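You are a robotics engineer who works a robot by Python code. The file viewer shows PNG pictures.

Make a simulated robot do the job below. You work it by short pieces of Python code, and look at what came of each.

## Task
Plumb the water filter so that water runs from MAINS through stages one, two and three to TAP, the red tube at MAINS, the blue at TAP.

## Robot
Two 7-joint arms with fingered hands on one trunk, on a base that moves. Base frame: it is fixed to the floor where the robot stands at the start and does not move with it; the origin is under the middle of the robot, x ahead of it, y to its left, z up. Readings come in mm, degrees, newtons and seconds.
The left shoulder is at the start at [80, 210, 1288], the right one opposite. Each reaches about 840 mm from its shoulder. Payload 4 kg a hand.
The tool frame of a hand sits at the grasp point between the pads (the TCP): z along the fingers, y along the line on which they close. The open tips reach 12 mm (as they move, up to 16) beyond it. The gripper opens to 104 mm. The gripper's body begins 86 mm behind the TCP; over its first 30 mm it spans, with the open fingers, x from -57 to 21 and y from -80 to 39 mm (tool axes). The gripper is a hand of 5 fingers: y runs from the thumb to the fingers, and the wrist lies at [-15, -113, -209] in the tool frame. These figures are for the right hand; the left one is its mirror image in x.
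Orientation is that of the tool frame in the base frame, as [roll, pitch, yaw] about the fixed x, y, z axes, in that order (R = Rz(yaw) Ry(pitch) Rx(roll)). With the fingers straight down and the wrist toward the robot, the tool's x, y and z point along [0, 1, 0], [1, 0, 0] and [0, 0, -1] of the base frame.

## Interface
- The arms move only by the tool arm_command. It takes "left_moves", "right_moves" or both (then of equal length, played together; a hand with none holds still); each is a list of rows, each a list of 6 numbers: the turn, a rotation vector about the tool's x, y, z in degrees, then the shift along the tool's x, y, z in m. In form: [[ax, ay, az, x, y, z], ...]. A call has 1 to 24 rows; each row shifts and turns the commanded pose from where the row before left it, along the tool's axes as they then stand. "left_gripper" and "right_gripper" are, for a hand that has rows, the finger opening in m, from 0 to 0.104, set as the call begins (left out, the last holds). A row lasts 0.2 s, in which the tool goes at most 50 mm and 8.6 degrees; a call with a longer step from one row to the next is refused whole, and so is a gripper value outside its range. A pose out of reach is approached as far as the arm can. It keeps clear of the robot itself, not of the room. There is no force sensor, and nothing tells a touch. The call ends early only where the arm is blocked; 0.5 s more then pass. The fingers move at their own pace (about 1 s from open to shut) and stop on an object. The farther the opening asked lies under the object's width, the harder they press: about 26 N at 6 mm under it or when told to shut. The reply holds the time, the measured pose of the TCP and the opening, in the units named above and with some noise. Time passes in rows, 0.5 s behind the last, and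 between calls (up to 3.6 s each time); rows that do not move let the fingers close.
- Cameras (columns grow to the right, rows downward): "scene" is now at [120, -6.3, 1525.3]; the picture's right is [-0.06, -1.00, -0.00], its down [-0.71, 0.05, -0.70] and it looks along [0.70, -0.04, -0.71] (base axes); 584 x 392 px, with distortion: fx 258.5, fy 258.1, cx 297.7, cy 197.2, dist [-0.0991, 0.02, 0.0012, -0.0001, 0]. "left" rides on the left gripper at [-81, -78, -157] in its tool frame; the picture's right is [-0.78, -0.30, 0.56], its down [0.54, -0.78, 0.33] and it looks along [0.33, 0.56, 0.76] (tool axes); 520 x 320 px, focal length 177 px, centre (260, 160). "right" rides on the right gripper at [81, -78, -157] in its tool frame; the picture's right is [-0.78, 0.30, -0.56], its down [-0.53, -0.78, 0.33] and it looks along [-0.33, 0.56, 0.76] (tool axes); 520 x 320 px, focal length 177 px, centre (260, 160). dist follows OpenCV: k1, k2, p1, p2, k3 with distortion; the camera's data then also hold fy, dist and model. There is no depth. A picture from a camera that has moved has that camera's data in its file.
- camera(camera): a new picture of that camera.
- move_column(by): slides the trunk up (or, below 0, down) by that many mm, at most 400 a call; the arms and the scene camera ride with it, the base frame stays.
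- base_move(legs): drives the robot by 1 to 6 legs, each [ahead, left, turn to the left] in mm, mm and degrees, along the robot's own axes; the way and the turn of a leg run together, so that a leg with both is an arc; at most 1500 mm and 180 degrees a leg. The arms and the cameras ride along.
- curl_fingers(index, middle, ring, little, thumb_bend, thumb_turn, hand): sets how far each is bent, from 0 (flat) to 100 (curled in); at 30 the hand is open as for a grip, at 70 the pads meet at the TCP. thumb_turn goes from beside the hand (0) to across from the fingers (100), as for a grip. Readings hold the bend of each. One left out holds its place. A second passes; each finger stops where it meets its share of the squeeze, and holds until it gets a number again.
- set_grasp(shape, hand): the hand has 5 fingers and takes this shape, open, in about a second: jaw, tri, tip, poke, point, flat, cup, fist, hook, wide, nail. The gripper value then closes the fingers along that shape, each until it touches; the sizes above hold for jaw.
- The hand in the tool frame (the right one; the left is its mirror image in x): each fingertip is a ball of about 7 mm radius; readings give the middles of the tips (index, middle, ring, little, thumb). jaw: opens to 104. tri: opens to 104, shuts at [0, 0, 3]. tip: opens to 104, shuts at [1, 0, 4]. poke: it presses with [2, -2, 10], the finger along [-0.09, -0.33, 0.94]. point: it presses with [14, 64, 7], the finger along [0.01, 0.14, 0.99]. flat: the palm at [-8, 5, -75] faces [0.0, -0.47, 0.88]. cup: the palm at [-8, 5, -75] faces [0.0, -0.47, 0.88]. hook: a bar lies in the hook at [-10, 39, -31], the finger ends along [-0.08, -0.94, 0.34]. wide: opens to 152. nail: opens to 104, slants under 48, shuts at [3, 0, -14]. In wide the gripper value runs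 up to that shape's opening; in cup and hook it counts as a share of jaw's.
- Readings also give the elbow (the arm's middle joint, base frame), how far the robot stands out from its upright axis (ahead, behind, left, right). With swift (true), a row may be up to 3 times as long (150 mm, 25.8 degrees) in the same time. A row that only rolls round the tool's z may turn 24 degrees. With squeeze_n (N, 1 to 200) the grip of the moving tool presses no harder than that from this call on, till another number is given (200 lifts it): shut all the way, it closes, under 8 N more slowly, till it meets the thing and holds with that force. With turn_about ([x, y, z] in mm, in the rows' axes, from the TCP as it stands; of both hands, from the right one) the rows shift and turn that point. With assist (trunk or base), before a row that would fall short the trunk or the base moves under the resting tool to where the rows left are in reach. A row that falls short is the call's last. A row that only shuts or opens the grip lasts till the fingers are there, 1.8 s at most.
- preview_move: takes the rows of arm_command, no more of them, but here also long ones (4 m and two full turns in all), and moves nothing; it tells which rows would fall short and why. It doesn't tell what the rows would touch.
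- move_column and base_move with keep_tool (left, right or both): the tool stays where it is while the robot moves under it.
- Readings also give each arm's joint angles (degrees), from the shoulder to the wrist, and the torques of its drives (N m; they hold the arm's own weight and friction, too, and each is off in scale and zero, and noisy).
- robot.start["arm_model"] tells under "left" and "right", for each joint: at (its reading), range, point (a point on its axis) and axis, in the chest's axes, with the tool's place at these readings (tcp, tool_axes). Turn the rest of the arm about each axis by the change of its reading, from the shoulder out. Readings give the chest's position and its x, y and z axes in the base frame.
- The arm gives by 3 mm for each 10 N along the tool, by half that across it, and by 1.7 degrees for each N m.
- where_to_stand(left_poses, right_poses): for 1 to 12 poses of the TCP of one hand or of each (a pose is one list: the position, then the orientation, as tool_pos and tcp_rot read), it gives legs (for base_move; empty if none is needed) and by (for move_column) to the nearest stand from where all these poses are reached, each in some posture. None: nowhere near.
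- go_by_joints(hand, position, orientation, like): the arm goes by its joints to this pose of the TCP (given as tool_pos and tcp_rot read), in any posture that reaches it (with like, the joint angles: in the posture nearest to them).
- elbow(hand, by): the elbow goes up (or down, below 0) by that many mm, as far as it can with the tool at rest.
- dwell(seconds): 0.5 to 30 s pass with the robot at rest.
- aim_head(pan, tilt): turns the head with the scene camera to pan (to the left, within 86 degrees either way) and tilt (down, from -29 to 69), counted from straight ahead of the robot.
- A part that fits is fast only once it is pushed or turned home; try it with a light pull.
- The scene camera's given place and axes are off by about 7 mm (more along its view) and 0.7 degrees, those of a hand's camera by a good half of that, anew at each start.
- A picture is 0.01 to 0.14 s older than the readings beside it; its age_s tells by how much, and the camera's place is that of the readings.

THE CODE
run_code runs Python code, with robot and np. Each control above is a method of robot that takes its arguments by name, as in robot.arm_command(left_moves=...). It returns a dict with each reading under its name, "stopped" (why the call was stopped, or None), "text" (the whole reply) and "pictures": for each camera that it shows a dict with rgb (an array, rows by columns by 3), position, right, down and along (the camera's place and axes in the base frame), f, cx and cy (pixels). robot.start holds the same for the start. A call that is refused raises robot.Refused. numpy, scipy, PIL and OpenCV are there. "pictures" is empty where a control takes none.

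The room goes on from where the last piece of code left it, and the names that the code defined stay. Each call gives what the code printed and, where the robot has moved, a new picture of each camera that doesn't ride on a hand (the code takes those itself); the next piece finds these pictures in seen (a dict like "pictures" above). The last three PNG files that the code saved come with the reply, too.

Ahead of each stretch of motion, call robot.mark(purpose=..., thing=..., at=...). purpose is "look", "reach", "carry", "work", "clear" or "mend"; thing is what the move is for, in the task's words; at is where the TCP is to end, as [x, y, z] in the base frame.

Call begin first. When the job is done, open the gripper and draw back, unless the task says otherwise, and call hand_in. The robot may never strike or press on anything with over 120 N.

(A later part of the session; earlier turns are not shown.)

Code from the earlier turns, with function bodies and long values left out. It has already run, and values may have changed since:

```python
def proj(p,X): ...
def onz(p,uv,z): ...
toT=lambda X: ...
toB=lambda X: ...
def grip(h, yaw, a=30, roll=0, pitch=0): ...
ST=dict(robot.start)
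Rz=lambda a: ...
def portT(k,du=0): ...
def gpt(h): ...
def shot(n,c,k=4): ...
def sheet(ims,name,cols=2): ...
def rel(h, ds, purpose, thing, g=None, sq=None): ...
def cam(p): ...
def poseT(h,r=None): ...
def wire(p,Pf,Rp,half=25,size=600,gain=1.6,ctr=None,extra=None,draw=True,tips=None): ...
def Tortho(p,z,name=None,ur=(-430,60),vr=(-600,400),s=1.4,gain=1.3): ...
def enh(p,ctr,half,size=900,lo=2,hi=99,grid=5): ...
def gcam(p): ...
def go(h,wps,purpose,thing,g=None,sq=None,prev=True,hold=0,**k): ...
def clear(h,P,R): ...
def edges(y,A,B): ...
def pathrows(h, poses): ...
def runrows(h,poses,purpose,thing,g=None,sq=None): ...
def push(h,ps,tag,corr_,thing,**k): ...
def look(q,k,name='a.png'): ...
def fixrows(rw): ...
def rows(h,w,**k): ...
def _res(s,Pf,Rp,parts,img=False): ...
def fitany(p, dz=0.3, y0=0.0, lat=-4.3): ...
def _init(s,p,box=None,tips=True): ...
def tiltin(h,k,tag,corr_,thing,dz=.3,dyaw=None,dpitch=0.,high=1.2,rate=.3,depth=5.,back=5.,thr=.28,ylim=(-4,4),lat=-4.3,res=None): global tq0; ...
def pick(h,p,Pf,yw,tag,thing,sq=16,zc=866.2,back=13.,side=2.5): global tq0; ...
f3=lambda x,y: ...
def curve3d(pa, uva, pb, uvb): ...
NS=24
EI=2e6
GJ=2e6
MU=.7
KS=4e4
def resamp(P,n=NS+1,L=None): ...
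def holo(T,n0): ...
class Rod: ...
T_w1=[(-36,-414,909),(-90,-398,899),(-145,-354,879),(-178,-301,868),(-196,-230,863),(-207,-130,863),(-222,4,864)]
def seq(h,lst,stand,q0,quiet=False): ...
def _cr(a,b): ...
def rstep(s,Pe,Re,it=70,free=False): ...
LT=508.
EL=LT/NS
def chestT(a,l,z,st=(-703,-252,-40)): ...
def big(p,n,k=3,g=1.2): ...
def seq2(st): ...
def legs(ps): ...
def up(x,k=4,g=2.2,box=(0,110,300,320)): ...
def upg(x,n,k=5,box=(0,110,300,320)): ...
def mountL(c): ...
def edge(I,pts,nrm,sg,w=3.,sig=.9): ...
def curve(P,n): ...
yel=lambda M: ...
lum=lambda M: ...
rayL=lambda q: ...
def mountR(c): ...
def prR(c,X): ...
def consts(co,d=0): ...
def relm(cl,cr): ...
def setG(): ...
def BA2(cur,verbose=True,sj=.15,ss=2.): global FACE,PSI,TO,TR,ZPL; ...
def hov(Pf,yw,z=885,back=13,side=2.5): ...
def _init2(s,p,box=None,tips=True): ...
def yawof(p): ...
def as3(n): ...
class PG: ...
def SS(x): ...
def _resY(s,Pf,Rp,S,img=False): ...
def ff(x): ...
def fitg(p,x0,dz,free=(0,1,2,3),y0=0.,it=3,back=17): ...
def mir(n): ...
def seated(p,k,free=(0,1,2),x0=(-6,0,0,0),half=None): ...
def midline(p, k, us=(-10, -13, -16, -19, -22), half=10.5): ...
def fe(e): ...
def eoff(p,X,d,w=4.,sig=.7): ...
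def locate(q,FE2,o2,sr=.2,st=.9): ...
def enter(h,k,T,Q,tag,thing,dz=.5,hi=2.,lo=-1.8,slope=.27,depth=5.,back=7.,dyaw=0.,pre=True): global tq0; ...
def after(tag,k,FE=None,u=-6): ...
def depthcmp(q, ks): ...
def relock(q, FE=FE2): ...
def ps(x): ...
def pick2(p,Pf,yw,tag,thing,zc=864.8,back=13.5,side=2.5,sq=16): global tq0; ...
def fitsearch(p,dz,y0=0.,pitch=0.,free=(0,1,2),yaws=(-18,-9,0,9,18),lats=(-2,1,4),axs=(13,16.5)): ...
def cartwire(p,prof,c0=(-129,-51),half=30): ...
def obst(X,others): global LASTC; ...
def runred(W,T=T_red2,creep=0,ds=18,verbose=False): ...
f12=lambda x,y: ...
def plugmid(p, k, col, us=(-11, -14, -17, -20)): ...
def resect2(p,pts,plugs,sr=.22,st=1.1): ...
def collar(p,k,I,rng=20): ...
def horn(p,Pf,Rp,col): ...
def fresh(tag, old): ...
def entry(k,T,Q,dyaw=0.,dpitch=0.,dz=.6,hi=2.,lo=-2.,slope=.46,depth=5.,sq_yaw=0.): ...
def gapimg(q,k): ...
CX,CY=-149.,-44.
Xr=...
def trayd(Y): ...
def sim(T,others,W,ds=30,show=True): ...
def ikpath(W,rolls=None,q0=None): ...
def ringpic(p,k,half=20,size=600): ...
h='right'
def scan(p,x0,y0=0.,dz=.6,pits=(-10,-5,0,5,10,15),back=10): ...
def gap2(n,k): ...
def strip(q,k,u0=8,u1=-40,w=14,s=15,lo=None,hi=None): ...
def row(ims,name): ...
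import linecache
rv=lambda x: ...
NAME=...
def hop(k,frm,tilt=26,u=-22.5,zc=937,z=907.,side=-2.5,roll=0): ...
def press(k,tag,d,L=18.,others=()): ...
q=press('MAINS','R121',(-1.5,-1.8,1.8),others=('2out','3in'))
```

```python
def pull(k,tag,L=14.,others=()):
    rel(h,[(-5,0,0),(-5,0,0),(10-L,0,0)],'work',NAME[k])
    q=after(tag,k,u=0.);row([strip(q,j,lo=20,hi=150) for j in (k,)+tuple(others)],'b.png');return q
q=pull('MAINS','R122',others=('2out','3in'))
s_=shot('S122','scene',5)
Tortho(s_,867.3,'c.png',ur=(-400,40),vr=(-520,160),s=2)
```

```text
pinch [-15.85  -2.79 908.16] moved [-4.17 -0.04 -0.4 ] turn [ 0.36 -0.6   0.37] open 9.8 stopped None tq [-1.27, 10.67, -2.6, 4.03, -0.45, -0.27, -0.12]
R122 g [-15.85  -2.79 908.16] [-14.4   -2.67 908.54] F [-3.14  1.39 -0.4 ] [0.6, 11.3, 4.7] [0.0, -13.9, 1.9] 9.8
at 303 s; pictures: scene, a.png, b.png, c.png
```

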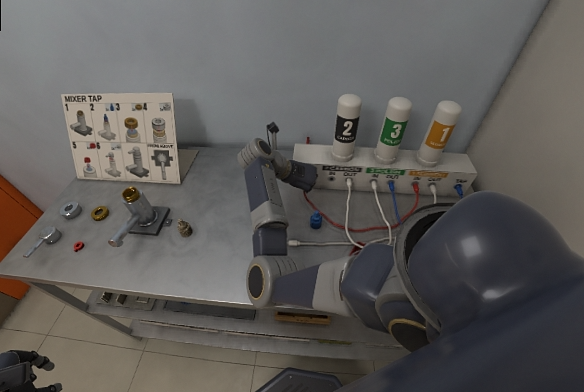

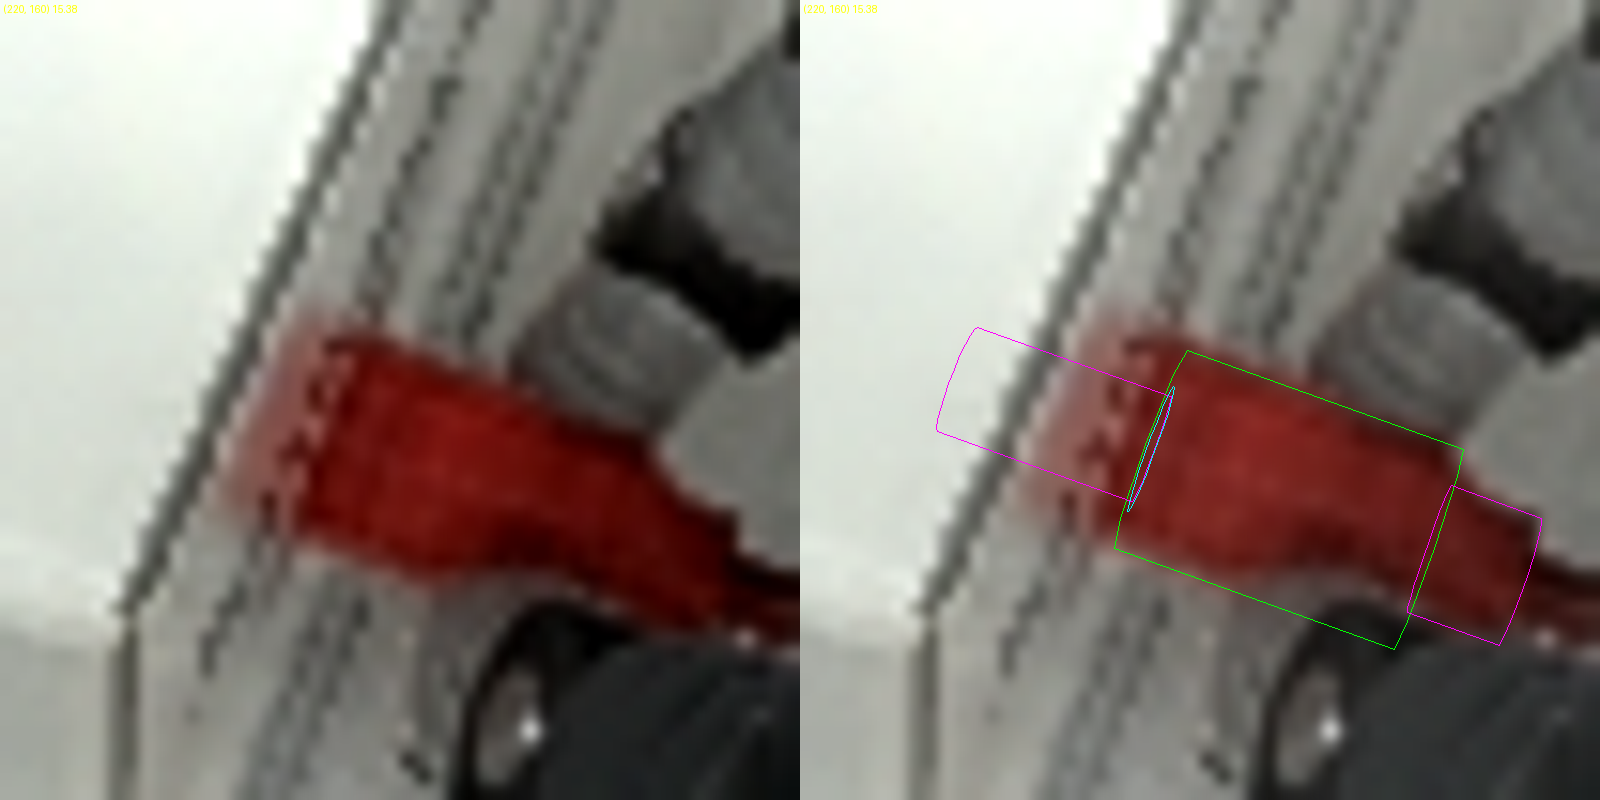

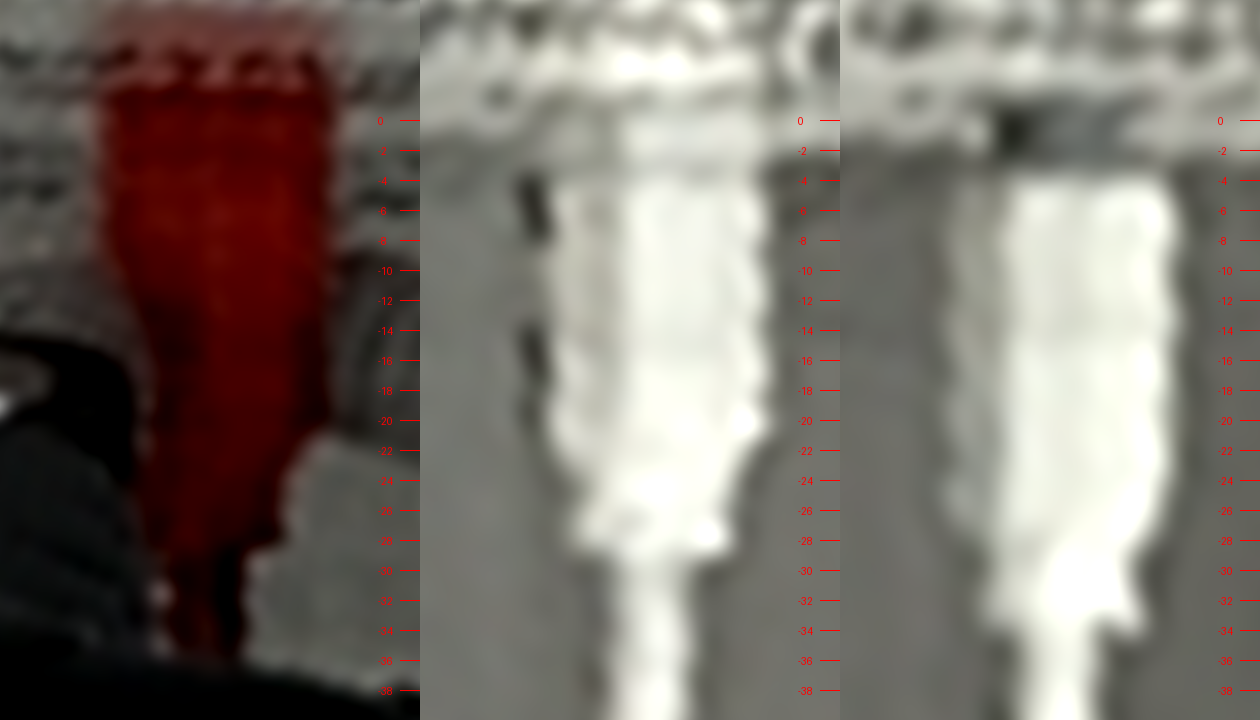

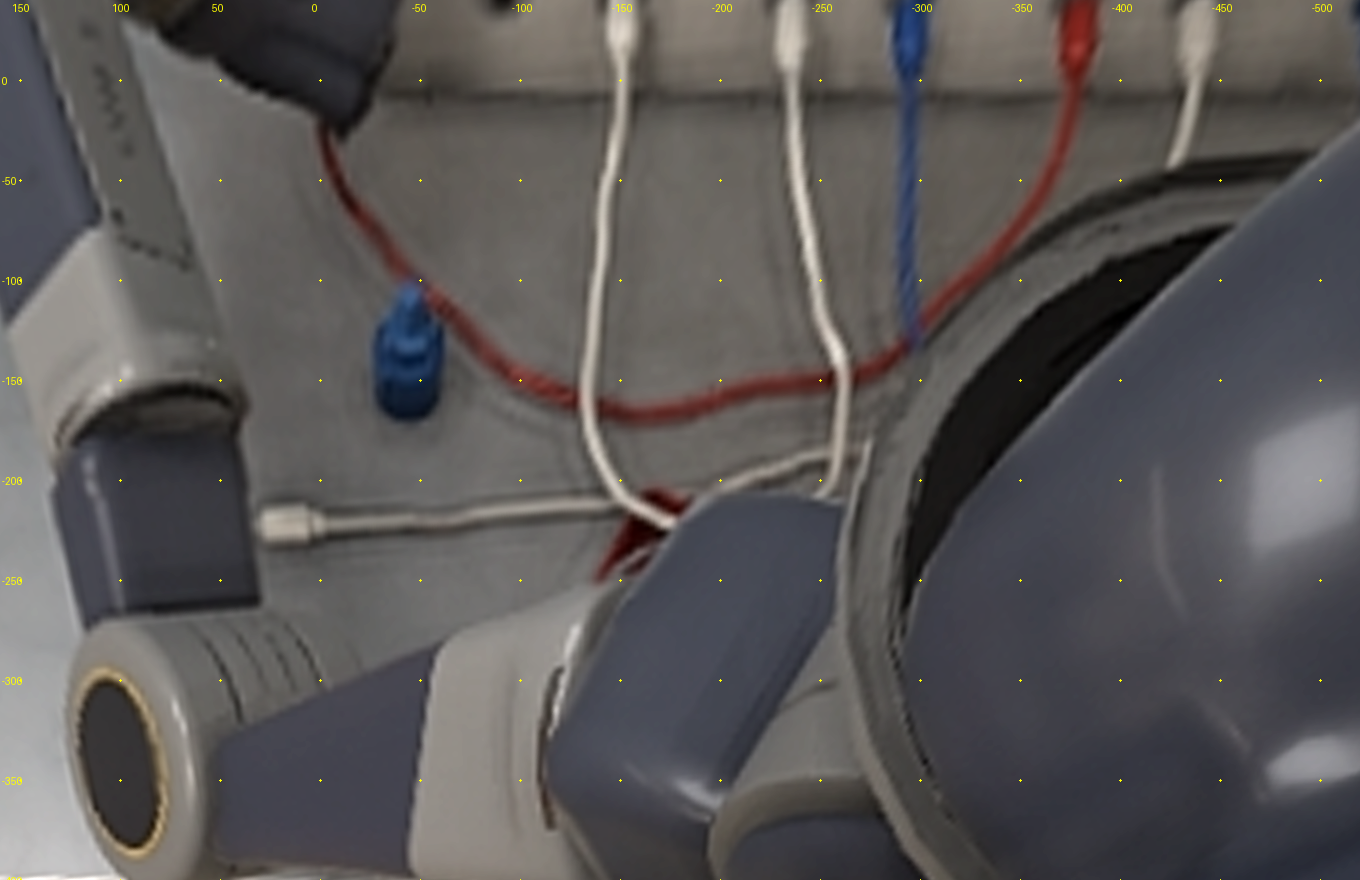

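```python
def src(name):
    out=None
    for k_,v_ in linecache.cache.items():
        if k_.startswith('code') and len(v_)>2:
            L=v_[2]
            for i,l in enumerate(L):
                if l.startswith('class '+name) or l.startswith('def '+name+'(') or l.startswith(name+'='):
                    j=i+1
                    while j<len(L) and L[j][:1] in ' \t': j+=1
                    out=(k_,''.join(L[i:j]))
    print(out[0] if out else None);print(out[1] if out else '')
for n in('Rod','T_w1','EI','trayd','dense','CART','resamp'): src(n)
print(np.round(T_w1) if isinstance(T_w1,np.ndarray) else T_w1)
```

```text
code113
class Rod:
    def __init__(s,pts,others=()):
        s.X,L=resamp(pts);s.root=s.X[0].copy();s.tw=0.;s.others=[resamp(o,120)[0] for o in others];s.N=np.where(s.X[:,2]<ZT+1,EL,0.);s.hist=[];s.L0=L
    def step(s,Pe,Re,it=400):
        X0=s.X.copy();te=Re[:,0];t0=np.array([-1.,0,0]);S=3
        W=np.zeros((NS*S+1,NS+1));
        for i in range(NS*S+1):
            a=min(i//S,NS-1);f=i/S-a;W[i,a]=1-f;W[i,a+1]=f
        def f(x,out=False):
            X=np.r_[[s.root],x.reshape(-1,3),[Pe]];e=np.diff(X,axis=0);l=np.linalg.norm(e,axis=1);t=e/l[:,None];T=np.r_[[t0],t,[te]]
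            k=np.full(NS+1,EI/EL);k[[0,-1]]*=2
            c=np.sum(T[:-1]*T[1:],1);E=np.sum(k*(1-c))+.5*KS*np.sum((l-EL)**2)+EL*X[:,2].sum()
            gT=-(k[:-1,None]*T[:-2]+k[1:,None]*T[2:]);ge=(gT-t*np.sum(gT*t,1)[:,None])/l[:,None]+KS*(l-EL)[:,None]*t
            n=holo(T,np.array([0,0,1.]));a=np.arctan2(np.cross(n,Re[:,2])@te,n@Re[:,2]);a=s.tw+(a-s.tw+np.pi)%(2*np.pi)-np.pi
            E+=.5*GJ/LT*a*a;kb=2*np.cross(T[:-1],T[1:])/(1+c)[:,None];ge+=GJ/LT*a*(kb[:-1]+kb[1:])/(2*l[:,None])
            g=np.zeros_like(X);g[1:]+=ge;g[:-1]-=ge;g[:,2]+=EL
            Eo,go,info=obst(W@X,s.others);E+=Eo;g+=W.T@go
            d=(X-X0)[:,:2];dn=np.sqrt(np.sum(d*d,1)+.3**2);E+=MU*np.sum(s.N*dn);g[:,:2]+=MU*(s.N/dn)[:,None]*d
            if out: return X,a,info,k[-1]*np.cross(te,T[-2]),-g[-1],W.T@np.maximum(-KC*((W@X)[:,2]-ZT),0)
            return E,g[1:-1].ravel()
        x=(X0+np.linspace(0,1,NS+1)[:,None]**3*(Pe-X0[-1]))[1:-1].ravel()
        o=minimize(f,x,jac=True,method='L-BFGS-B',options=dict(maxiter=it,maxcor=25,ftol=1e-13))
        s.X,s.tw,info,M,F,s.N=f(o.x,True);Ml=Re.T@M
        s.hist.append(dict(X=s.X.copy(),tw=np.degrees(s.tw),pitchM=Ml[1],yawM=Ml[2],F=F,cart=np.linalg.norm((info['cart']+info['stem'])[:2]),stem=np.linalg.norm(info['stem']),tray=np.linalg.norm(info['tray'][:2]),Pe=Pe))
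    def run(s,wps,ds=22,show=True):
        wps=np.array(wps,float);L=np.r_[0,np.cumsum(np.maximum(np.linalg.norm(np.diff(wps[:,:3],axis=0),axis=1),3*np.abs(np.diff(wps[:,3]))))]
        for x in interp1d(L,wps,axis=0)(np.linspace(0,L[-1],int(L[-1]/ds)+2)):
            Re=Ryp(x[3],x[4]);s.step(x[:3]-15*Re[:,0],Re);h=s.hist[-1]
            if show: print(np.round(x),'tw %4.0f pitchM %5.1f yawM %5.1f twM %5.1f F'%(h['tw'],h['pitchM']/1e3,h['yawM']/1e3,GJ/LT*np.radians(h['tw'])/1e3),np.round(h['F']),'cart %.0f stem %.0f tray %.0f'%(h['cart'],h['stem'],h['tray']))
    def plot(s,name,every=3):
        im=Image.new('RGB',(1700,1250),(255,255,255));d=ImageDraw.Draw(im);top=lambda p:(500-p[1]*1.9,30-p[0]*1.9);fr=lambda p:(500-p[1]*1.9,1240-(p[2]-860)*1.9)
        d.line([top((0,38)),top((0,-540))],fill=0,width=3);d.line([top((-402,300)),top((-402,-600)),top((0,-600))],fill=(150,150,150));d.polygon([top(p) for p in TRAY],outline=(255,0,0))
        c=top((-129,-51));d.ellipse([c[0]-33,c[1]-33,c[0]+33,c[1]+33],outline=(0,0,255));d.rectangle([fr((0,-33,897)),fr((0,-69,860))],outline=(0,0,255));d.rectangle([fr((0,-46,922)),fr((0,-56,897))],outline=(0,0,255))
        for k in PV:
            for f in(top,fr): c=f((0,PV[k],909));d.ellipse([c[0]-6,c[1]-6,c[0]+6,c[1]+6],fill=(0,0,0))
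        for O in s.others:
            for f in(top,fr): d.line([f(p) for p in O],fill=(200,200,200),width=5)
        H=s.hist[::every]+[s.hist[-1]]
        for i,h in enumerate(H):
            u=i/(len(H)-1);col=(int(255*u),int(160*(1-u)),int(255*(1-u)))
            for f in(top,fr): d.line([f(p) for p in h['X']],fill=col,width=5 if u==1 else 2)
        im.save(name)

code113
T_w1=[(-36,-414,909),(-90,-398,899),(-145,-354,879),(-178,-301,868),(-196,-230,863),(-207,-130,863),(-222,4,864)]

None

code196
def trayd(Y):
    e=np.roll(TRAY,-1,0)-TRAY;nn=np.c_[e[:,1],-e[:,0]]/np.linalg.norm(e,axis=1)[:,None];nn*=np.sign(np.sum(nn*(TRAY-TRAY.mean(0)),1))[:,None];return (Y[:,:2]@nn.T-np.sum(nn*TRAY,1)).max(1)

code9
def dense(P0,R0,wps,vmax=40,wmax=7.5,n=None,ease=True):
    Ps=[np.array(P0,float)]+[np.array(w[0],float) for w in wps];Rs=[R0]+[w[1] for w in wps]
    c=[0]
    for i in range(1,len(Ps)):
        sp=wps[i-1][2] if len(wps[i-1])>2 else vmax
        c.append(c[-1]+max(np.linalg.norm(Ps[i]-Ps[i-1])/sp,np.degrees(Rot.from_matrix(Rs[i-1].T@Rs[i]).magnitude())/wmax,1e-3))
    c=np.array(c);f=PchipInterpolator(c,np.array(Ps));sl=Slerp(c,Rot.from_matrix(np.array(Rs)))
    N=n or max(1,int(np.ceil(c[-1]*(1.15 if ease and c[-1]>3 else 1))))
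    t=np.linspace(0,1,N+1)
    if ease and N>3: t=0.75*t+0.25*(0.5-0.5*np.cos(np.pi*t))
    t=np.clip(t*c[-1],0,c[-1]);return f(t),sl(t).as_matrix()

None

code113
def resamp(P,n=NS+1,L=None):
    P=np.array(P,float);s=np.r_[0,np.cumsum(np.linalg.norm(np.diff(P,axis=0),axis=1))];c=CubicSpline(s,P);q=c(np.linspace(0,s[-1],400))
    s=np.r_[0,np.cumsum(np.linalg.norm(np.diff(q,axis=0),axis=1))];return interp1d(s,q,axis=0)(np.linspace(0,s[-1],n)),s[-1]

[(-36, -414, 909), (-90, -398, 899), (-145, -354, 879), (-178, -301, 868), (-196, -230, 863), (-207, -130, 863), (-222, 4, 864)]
at 303 s; pictures: none, as the robot has not moved
```

```python
src('obst');print(EI,GJ,EL,LT,KS,MU,NS)
# w2's shape from the head camera, at its likely heights
c_=cam(s_)
def back(uv0,z):
    X=toB([uv0[0],uv0[1],867.3]);return onz(c_,proj(c_,X),z)
```

```text
code181
2000000.0 2000000.0 21.166666666666668 508.0 40000.0 0.7 24
at 303 s; pictures: none, as the robot has not moved
```

```python
print(CX,CY);CX,CY=-149.,-44.
W2=np.array([toT(back(p_[:2],p_[2])) for p_ in[(0,-151,908),(-60,-143,904),(-120,-136,899),(-170,-134,896),(-205,-148,894),(-222,-175,894),(-222,-225,894),(-200,-256,895),(-150,-261,897),(-100,-247,901),(-50,-240,905),(0,-236,908)]]);print(np.round(W2))
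W2d=resamp(W2,200)[0]
def rep(W,ds=25):
    r=sim(T_w1,[Xr],W,ds=ds,show=False)
    for hh in r.hist:
        Y=resamp(hh['X'],300)[0];x=hh['x'];out=[]
        for part in(W2d[:95],W2d[105:]):
            D=np.linalg.norm(Y[:,None,:2]-part[None,:,:2],axis=2);i,j=np.unravel_index(D.argmin(),D.shape);out.append('u%4.0f lift %3.0f'%(Y[i,0],Y[i,2]+6.5-part[j,2]))
        rc=np.hypot(Y[:,0]-CX,Y[:,1]-CY);m=rc<22
        print(np.round(x),'pM %5.1f yM %5.1f tw %4.0f tray %3.0f in %3.0f z %3.0f cart %.0f'%(hh['pitchM']/1e3,hh['yawM']/1e3,hh['tw'],hh['tray'],-hh['td'],hh['tz'],hh['cF']),out,'rc %.0f zc %.0f'%(rc.min(),Y[m,2].min() if m.any() else 0))
    return r
WA=[(-221,17,868,92,0),(-221,16,888,92,3),(-200,-5,925,75,12),(-165,-45,940,50,14),(-125,-80,930,22,12),(-85,-89,914,4,6),(-50,-88,908,0,2)]
r=rep(WA);r.plot('a.png',2)
print()
WB=[(-221,17,868,92,0),(-221,15,885,90,3),(-205,-40,900,72,8),(-180,-82,908,45,8),(-135,-92,912,18,6),(-85,-90,911,3,4),(-50,-88,908,0,2)]
r=rep(WB);r.plot('b.png',2)
```

```text
-149.0 -44.0
[[ -39. -143.  908.]
 [ -92. -136.  904.]
 [-145. -131.  899.]
 [-190. -129.  896.]
 [-222. -143.  894.]
 [-238. -169.  894.]
 [-238. -217.  894.]
 [-218. -246.  895.]
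 [-172. -250.  897.]
 [-127. -235.  901.]
 [ -83. -227.  905.]
 [ -39. -222.  908.]]
[-221.   17.  868.   92.    0.] pM  -4.3 yM   2.1 tw   15 tray   0 in  -5 z nan cart 0 ['u-210 lift -25', 'u-194 lift -26'] rc 69 zc 0
[-219.   14.  891.   90.    4.] pM  -8.4 yM   1.7 tw   15 tray   0 in  -4 z nan cart 0 ['u-211 lift -21', 'u-195 lift -26'] rc 69 zc 0
[-209.    4.  909.   82.    8.] pM  -9.9 yM   2.5 tw   12 tray  52 in  -1 z 867 cart 0 ['u-215 lift -16', 'u-201 lift -26'] rc 65 zc 0
[-199.   -6.  926.   74.   12.] pM -10.6 yM   5.7 tw    9 tray 120 in  -1 z 871 cart 0 ['u-215 lift  -8', 'u-205 lift -26'] rc 58 zc 0
[-187.  -20.  930.   66.   13.] pM -12.9 yM   6.9 tw    7 tray 172 in  -1 z 872 cart 0 ['u-214 lift  -6', 'u-211 lift -26'] rc 46 zc 0
[-176.  -33.  935.   58.   13.] pM -14.7 yM   7.7 tw    3 tray 237 in  -0 z 873 cart 0 ['u-213 lift  -2', 'u-215 lift -26'] rc 35 zc 0
[-164.  -46.  940.   50.   14.] pM -15.4 yM   9.0 tw    0 tray 249 in  -0 z 876 cart 0 ['u-211 lift   4', 'u-219 lift -25'] rc 28 zc 0
[-153.  -56.  937.   41.   13.] pM -13.7 yM  11.7 tw   -2 tray 248 in  -0 z 880 cart 0 ['u-207 lift   9', 'u-224 lift -24'] rc 26 zc 0
[-141.  -66.  934.   33.   13.] pM -13.2 yM  13.6 tw   -3 tray 266 in  -1 z 880 cart 0 ['u-202 lift  10', 'u-227 lift -23'] rc 30 zc 0
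[-129.  -76.  931.   25.   12.] pM -12.7 yM  13.5 tw   -6 tray 209 in  -2 z 879 cart 0 ['u-197 lift  10', 'u-228 lift -23'] rc 39 zc 0
[-113.  -83.  925.   17.   10.] pM -11.4 yM  16.2 tw   -6 tray   0 in  -3 z 881 cart 0 ['u-189 lift   8', 'u-229 lift -22'] rc 48 zc 0
[-95. -87. 918.   9.   8.] pM -11.8 yM  18.3 tw   -6 tray   0 in  -8 z nan cart 0 ['u-180 lift   3', 'u-226 lift -24'] rc 54 zc 0
[-74. -89. 912.   3.   5.] pM -12.3 yM  18.6 tw   -4 tray   0 in -15 z nan cart 0 ['u-170 lift  -3', 'u-217 lift -25'] rc 58 zc 0
[-50. -88. 908.   0.   2.] pM -13.0 yM  18.0 tw   -1 tray   0 in -27 z nan cart 0 ['u-156 lift  -8', 'u-205 lift -26'] rc 65 zc 0

[-221.   17.  868.   92.    0.] pM  -4.3 yM   2.1 tw   15 tray   0 in  -5 z nan cart 0 ['u-210 lift -25', 'u-194 lift -26'] rc 69 zc 0
[-219.    8.  887.   88.    4.] pM  -7.6 yM   2.5 tw   15 tray  42 in  -1 z 864 cart 0 ['u-215 lift -22', 'u-202 lift -26'] rc 71 zc 0
[-212.  -15.  893.   80.    6.] pM  -8.9 yM   7.5 tw   14 tray 240 in  -0 z 865 cart 0 ['u-216 lift -19', 'u-214 lift -26'] rc 67 zc 0
[-205.  -38.  900.   73.    8.] pM -10.4 yM  13.3 tw   13 tray 337 in   1 z 868 cart 0 ['u-216 lift -13', 'u-221 lift -25'] rc 62 zc 0
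[-198.  -52.  902.   64.    8.] pM  -9.8 yM  19.8 tw   12 tray 392 in   1 z 873 cart 0 ['u-216 lift  -6', 'u-225 lift -24'] rc 59 zc 0
[-190.  -65.  905.   56.    8.] pM -14.2 yM  22.0 tw    9 tray 559 in   1 z 872 cart 0 ['u-215 lift  -4', 'u-228 lift -24'] rc 60 zc 0
[-182.  -78.  907.   48.    8.] pM -11.0 yM  30.5 tw    8 tray 620 in   1 z 881 cart 0 ['u-212 lift   4', 'u-231 lift -20'] rc 62 zc 0
[-171.  -84.  909.   39.    8.] pM -11.7 yM  29.8 tw    5 tray 532 in   1 z 882 cart 0 ['u-208 lift   7', 'u-233 lift -19'] rc 60 zc 0
[-157.  -87.  910.   31.    7.] pM -13.3 yM  27.0 tw    2 tray 436 in   0 z 880 cart 0 ['u-202 lift   7', 'u-234 lift -18'] rc 55 zc 0
[-143.  -90.  911.   23.    6.] pM -13.5 yM  25.4 tw   -1 tray 350 in  -1 z 879 cart 0 ['u-197 lift   7', 'u-235 lift -19'] rc 53 zc 0
[-124.  -92.  912.   15.    6.] pM -12.5 yM  23.5 tw   -3 tray 191 in  -2 z 878 cart 0 ['u-189 lift   6', 'u-235 lift -19'] rc 52 zc 0
[-100.  -91.  911.    7.    5.] pM -12.1 yM  18.2 tw   -5 tray   0 in  -3 z 876 cart 0 ['u-185 lift   1', 'u-231 lift -23'] rc 55 zc 0
[-75. -89. 910.   2.   3.] pM -12.6 yM  18.5 tw   -4 tray   0 in -14 z nan cart 0 ['u-173 lift  -4', 'u-218 lift -25'] rc 58 zc 0
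[-50. -88. 908.   0.   2.] pM -12.9 yM  17.7 tw   -2 tray   0 in -27 z nan cart 0 ['u-158 lift  -8', 'u-205 lift -26'] rc 65 zc 0
at 303 s; pictures: a.png, b.png
```

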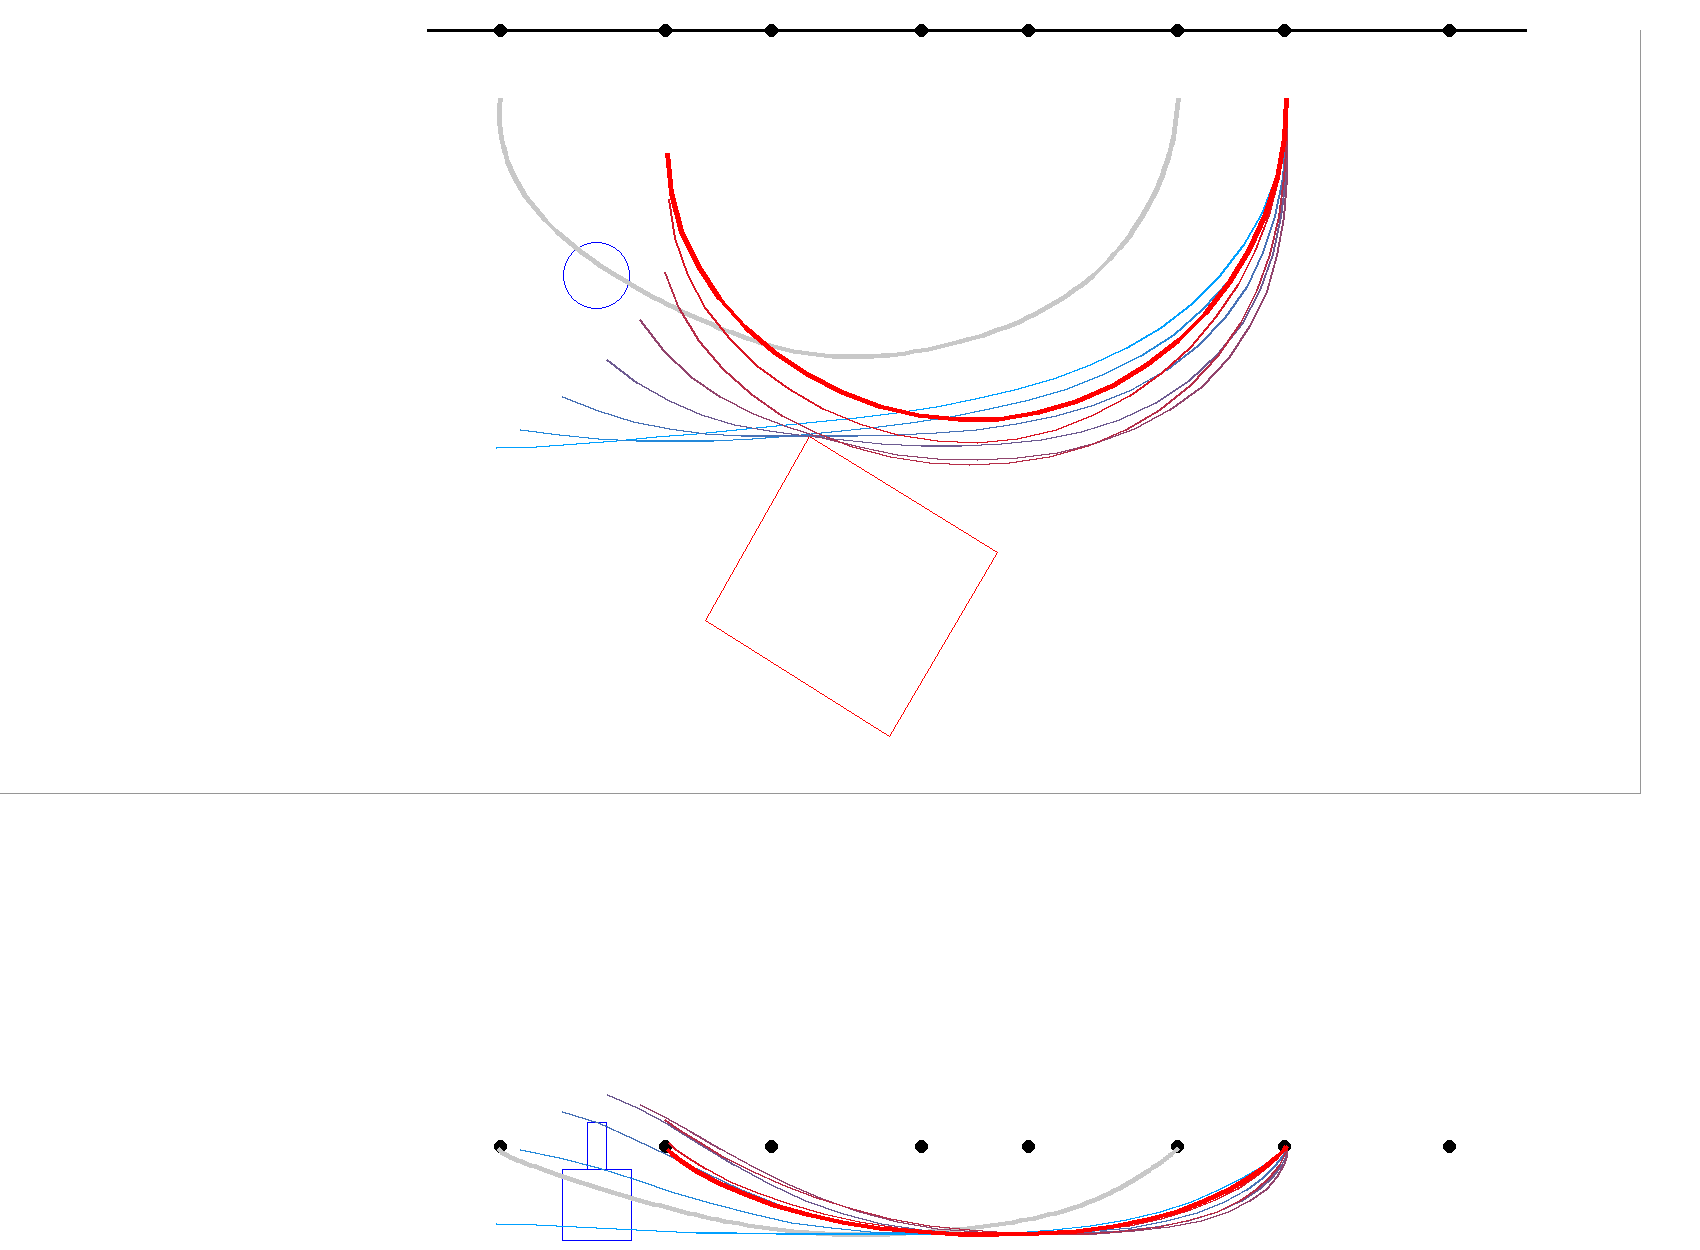

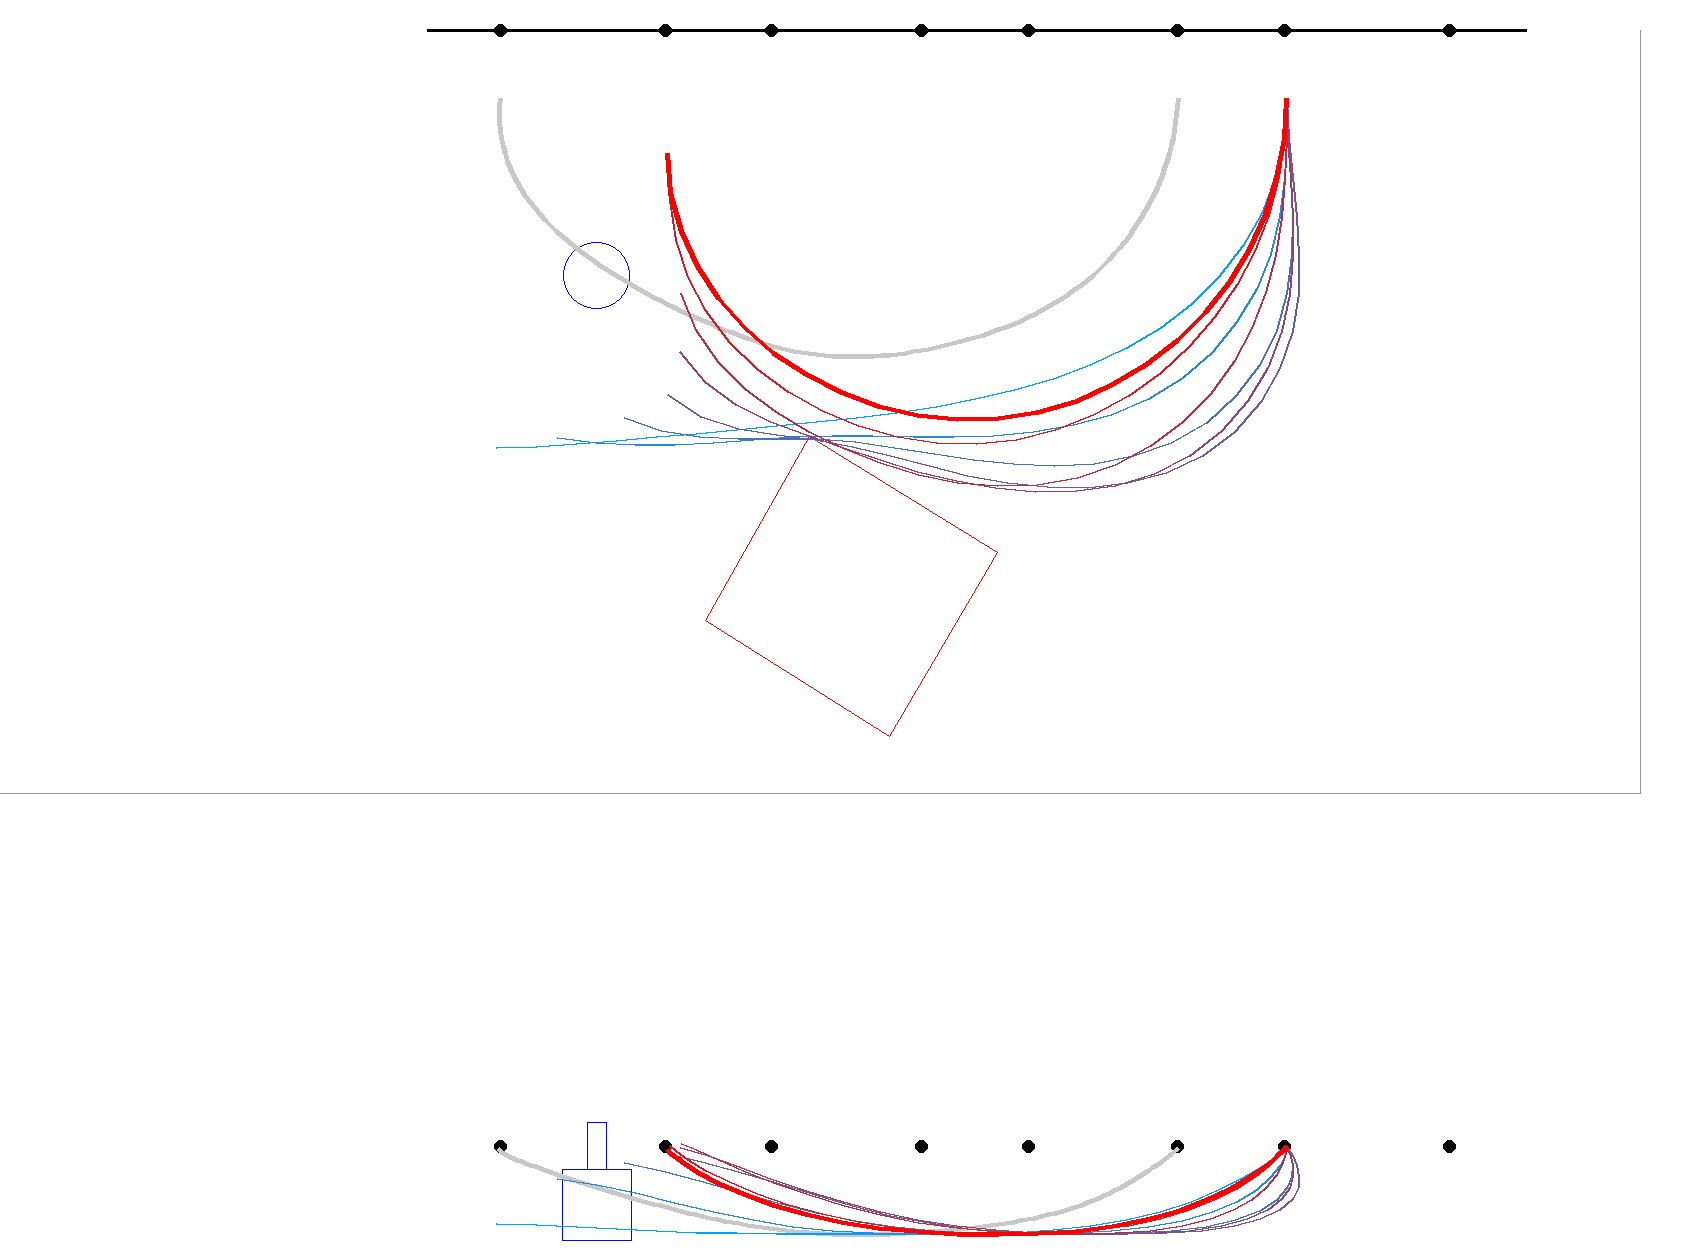

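```python
WC=[(-221,17,868,92,0),(-220,17,890,91,3),(-196,6,928,80,10),(-158,-32,943,58,11),(-118,-68,936,32,11),(-82,-86,917,9,9),(-50,-88,907,0,8)]
r=rep(WC)
print(ST['right_joint angles'])
ikpath([(-40,0,940,0,19),(-100,10,960,30,10),(-190,20,945,75,0),(-221,17,886,92,0)]+WC,q0=ST['right_joint angles'])
src('pdir');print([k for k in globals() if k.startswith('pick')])
import re
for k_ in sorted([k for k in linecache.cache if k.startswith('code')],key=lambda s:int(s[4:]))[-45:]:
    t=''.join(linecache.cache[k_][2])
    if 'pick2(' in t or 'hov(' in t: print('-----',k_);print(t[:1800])
```

```text
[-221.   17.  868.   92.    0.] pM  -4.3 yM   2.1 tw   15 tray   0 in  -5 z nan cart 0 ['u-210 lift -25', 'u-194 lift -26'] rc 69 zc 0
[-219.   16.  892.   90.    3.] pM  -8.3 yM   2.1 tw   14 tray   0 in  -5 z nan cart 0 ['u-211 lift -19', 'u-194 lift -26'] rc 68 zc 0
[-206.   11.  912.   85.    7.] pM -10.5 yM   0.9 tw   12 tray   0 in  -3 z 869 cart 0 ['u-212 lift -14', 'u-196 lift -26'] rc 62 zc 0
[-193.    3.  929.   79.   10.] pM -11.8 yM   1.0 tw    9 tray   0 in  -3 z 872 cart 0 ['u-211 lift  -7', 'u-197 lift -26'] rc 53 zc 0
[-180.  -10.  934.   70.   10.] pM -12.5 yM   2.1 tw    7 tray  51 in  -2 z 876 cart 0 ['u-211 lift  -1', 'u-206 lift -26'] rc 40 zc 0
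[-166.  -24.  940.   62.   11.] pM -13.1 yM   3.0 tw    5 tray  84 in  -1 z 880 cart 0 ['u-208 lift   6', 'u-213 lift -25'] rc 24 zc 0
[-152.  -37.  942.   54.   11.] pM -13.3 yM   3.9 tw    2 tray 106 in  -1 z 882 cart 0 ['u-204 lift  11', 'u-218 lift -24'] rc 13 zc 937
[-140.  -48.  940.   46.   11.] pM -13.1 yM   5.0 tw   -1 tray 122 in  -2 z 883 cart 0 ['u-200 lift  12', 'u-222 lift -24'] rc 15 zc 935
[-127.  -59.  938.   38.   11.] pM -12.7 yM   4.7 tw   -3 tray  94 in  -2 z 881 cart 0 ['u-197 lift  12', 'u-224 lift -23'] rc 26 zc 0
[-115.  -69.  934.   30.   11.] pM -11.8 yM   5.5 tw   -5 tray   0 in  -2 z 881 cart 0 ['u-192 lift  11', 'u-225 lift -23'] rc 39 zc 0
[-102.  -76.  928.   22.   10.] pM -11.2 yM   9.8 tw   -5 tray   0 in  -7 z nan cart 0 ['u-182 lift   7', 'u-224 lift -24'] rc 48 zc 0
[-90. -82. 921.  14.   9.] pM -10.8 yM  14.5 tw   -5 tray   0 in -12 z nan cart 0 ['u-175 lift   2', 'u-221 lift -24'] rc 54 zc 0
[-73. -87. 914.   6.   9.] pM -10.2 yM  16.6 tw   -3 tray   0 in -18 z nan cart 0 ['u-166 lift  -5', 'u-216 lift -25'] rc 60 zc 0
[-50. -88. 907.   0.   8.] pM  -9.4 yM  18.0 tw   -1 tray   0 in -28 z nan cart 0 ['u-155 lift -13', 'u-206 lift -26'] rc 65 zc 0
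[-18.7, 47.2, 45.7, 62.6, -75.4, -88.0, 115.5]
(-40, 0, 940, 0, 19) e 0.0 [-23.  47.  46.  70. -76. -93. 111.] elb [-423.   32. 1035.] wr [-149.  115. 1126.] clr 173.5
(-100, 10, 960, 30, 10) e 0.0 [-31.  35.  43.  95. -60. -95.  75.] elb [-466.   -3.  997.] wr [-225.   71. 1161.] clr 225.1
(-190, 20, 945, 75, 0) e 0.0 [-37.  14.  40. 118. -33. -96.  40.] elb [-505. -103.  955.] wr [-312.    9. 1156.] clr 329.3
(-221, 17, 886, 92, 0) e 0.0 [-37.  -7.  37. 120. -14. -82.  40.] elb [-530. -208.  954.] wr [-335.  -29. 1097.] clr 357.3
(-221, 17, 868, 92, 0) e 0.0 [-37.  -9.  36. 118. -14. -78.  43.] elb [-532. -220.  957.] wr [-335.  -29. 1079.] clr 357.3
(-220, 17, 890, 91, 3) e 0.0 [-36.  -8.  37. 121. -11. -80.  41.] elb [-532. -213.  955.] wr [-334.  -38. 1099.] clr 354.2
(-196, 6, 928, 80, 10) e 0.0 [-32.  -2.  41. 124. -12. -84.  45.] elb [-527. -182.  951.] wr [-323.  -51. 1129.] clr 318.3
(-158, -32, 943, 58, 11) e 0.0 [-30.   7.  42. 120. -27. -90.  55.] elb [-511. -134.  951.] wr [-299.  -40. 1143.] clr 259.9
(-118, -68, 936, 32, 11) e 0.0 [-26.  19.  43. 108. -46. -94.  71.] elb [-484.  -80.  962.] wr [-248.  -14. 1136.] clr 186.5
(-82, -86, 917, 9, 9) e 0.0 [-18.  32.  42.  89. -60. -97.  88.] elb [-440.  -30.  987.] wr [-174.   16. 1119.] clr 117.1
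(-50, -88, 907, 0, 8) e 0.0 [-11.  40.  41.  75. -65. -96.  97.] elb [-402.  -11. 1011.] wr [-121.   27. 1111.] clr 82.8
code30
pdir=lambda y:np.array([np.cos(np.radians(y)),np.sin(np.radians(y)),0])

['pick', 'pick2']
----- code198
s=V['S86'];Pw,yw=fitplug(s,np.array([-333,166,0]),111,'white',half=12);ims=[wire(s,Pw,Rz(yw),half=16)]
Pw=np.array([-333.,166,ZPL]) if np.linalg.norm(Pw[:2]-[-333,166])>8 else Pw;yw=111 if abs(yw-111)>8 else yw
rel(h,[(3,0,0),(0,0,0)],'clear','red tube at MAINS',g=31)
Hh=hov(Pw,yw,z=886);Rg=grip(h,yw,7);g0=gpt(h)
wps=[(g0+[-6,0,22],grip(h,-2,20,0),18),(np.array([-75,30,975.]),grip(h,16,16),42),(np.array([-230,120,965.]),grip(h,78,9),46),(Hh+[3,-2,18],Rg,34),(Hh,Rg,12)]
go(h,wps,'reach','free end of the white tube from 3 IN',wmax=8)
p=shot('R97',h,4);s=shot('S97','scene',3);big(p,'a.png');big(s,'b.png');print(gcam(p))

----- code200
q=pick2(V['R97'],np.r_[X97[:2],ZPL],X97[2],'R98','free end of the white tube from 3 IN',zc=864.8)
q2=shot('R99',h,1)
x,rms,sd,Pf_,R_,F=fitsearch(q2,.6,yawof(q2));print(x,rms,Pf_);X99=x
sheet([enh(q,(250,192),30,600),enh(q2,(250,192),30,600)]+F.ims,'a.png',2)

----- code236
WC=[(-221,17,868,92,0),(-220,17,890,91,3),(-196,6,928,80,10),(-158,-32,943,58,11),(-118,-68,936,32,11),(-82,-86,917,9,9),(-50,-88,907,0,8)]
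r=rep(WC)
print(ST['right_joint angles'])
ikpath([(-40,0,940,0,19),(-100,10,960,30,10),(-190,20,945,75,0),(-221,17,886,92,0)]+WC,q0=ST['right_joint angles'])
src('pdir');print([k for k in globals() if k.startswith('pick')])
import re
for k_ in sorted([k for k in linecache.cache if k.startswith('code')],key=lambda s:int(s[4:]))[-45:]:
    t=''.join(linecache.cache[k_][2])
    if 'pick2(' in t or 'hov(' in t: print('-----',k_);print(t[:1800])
at 303 s; pictures: none, as the robot has not moved
```

```python
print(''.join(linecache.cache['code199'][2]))
Pw,yw=np.array([-221.5,30,ZPL]),92.
rel(h,[(1.5,0,0),(0,0,0)],'clear',NAME['MAINS'],g=31)
Hh=hov(Pw,yw,z=886,back=15);Rg=grip(h,yw,7);g0=gpt(h)
wps=[(g0+[-6,0,22],grip(h,0,25,0),18),(np.array([-80,14,958.]),grip(h,22,19),42),(np.array([-185,20,945.]),grip(h,72,9),44),(Hh+[2,0,18],Rg,30),(Hh,Rg,12)]
go(h,wps,'reach','free end of the white tube from 1 OUT',wmax=8)
p=shot('R123',h,4);big(p,'a.png',2);print(gcam(p),yawof(p))
sheet([enh(p,(250,192),36,800),wire(p,Pw,Rz(yw),half=36,size=800,ctr=(250,192))],'b.png',2)
```

```text
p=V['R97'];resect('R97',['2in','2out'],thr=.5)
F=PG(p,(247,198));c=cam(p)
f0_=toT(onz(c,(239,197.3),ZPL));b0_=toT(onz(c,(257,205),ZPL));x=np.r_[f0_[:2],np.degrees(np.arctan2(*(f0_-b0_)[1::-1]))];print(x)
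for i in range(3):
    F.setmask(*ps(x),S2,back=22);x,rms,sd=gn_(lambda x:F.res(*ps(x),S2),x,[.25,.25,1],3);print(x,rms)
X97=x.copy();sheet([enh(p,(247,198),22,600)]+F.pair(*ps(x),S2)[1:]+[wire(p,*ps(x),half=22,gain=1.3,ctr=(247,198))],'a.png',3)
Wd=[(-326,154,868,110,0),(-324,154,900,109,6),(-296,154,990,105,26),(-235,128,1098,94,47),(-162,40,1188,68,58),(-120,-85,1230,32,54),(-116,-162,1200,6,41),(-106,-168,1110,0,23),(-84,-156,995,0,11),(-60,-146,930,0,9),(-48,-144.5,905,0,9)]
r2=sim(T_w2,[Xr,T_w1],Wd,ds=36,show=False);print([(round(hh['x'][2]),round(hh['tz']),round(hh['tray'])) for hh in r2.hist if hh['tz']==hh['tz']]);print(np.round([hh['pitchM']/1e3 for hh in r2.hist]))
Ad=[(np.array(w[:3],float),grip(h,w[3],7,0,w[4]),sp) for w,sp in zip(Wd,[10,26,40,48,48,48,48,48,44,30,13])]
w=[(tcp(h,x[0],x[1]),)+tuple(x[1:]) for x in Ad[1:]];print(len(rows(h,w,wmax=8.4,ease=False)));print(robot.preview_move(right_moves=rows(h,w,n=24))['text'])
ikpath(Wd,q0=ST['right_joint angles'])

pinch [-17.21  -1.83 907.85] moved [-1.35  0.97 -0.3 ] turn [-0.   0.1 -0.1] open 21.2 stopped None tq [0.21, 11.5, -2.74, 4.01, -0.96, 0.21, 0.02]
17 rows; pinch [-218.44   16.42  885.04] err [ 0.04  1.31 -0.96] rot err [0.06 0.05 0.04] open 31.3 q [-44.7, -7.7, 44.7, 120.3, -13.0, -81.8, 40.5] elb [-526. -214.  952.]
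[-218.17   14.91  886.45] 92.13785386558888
at 308 s; pictures: scene, a.png, b.png
```

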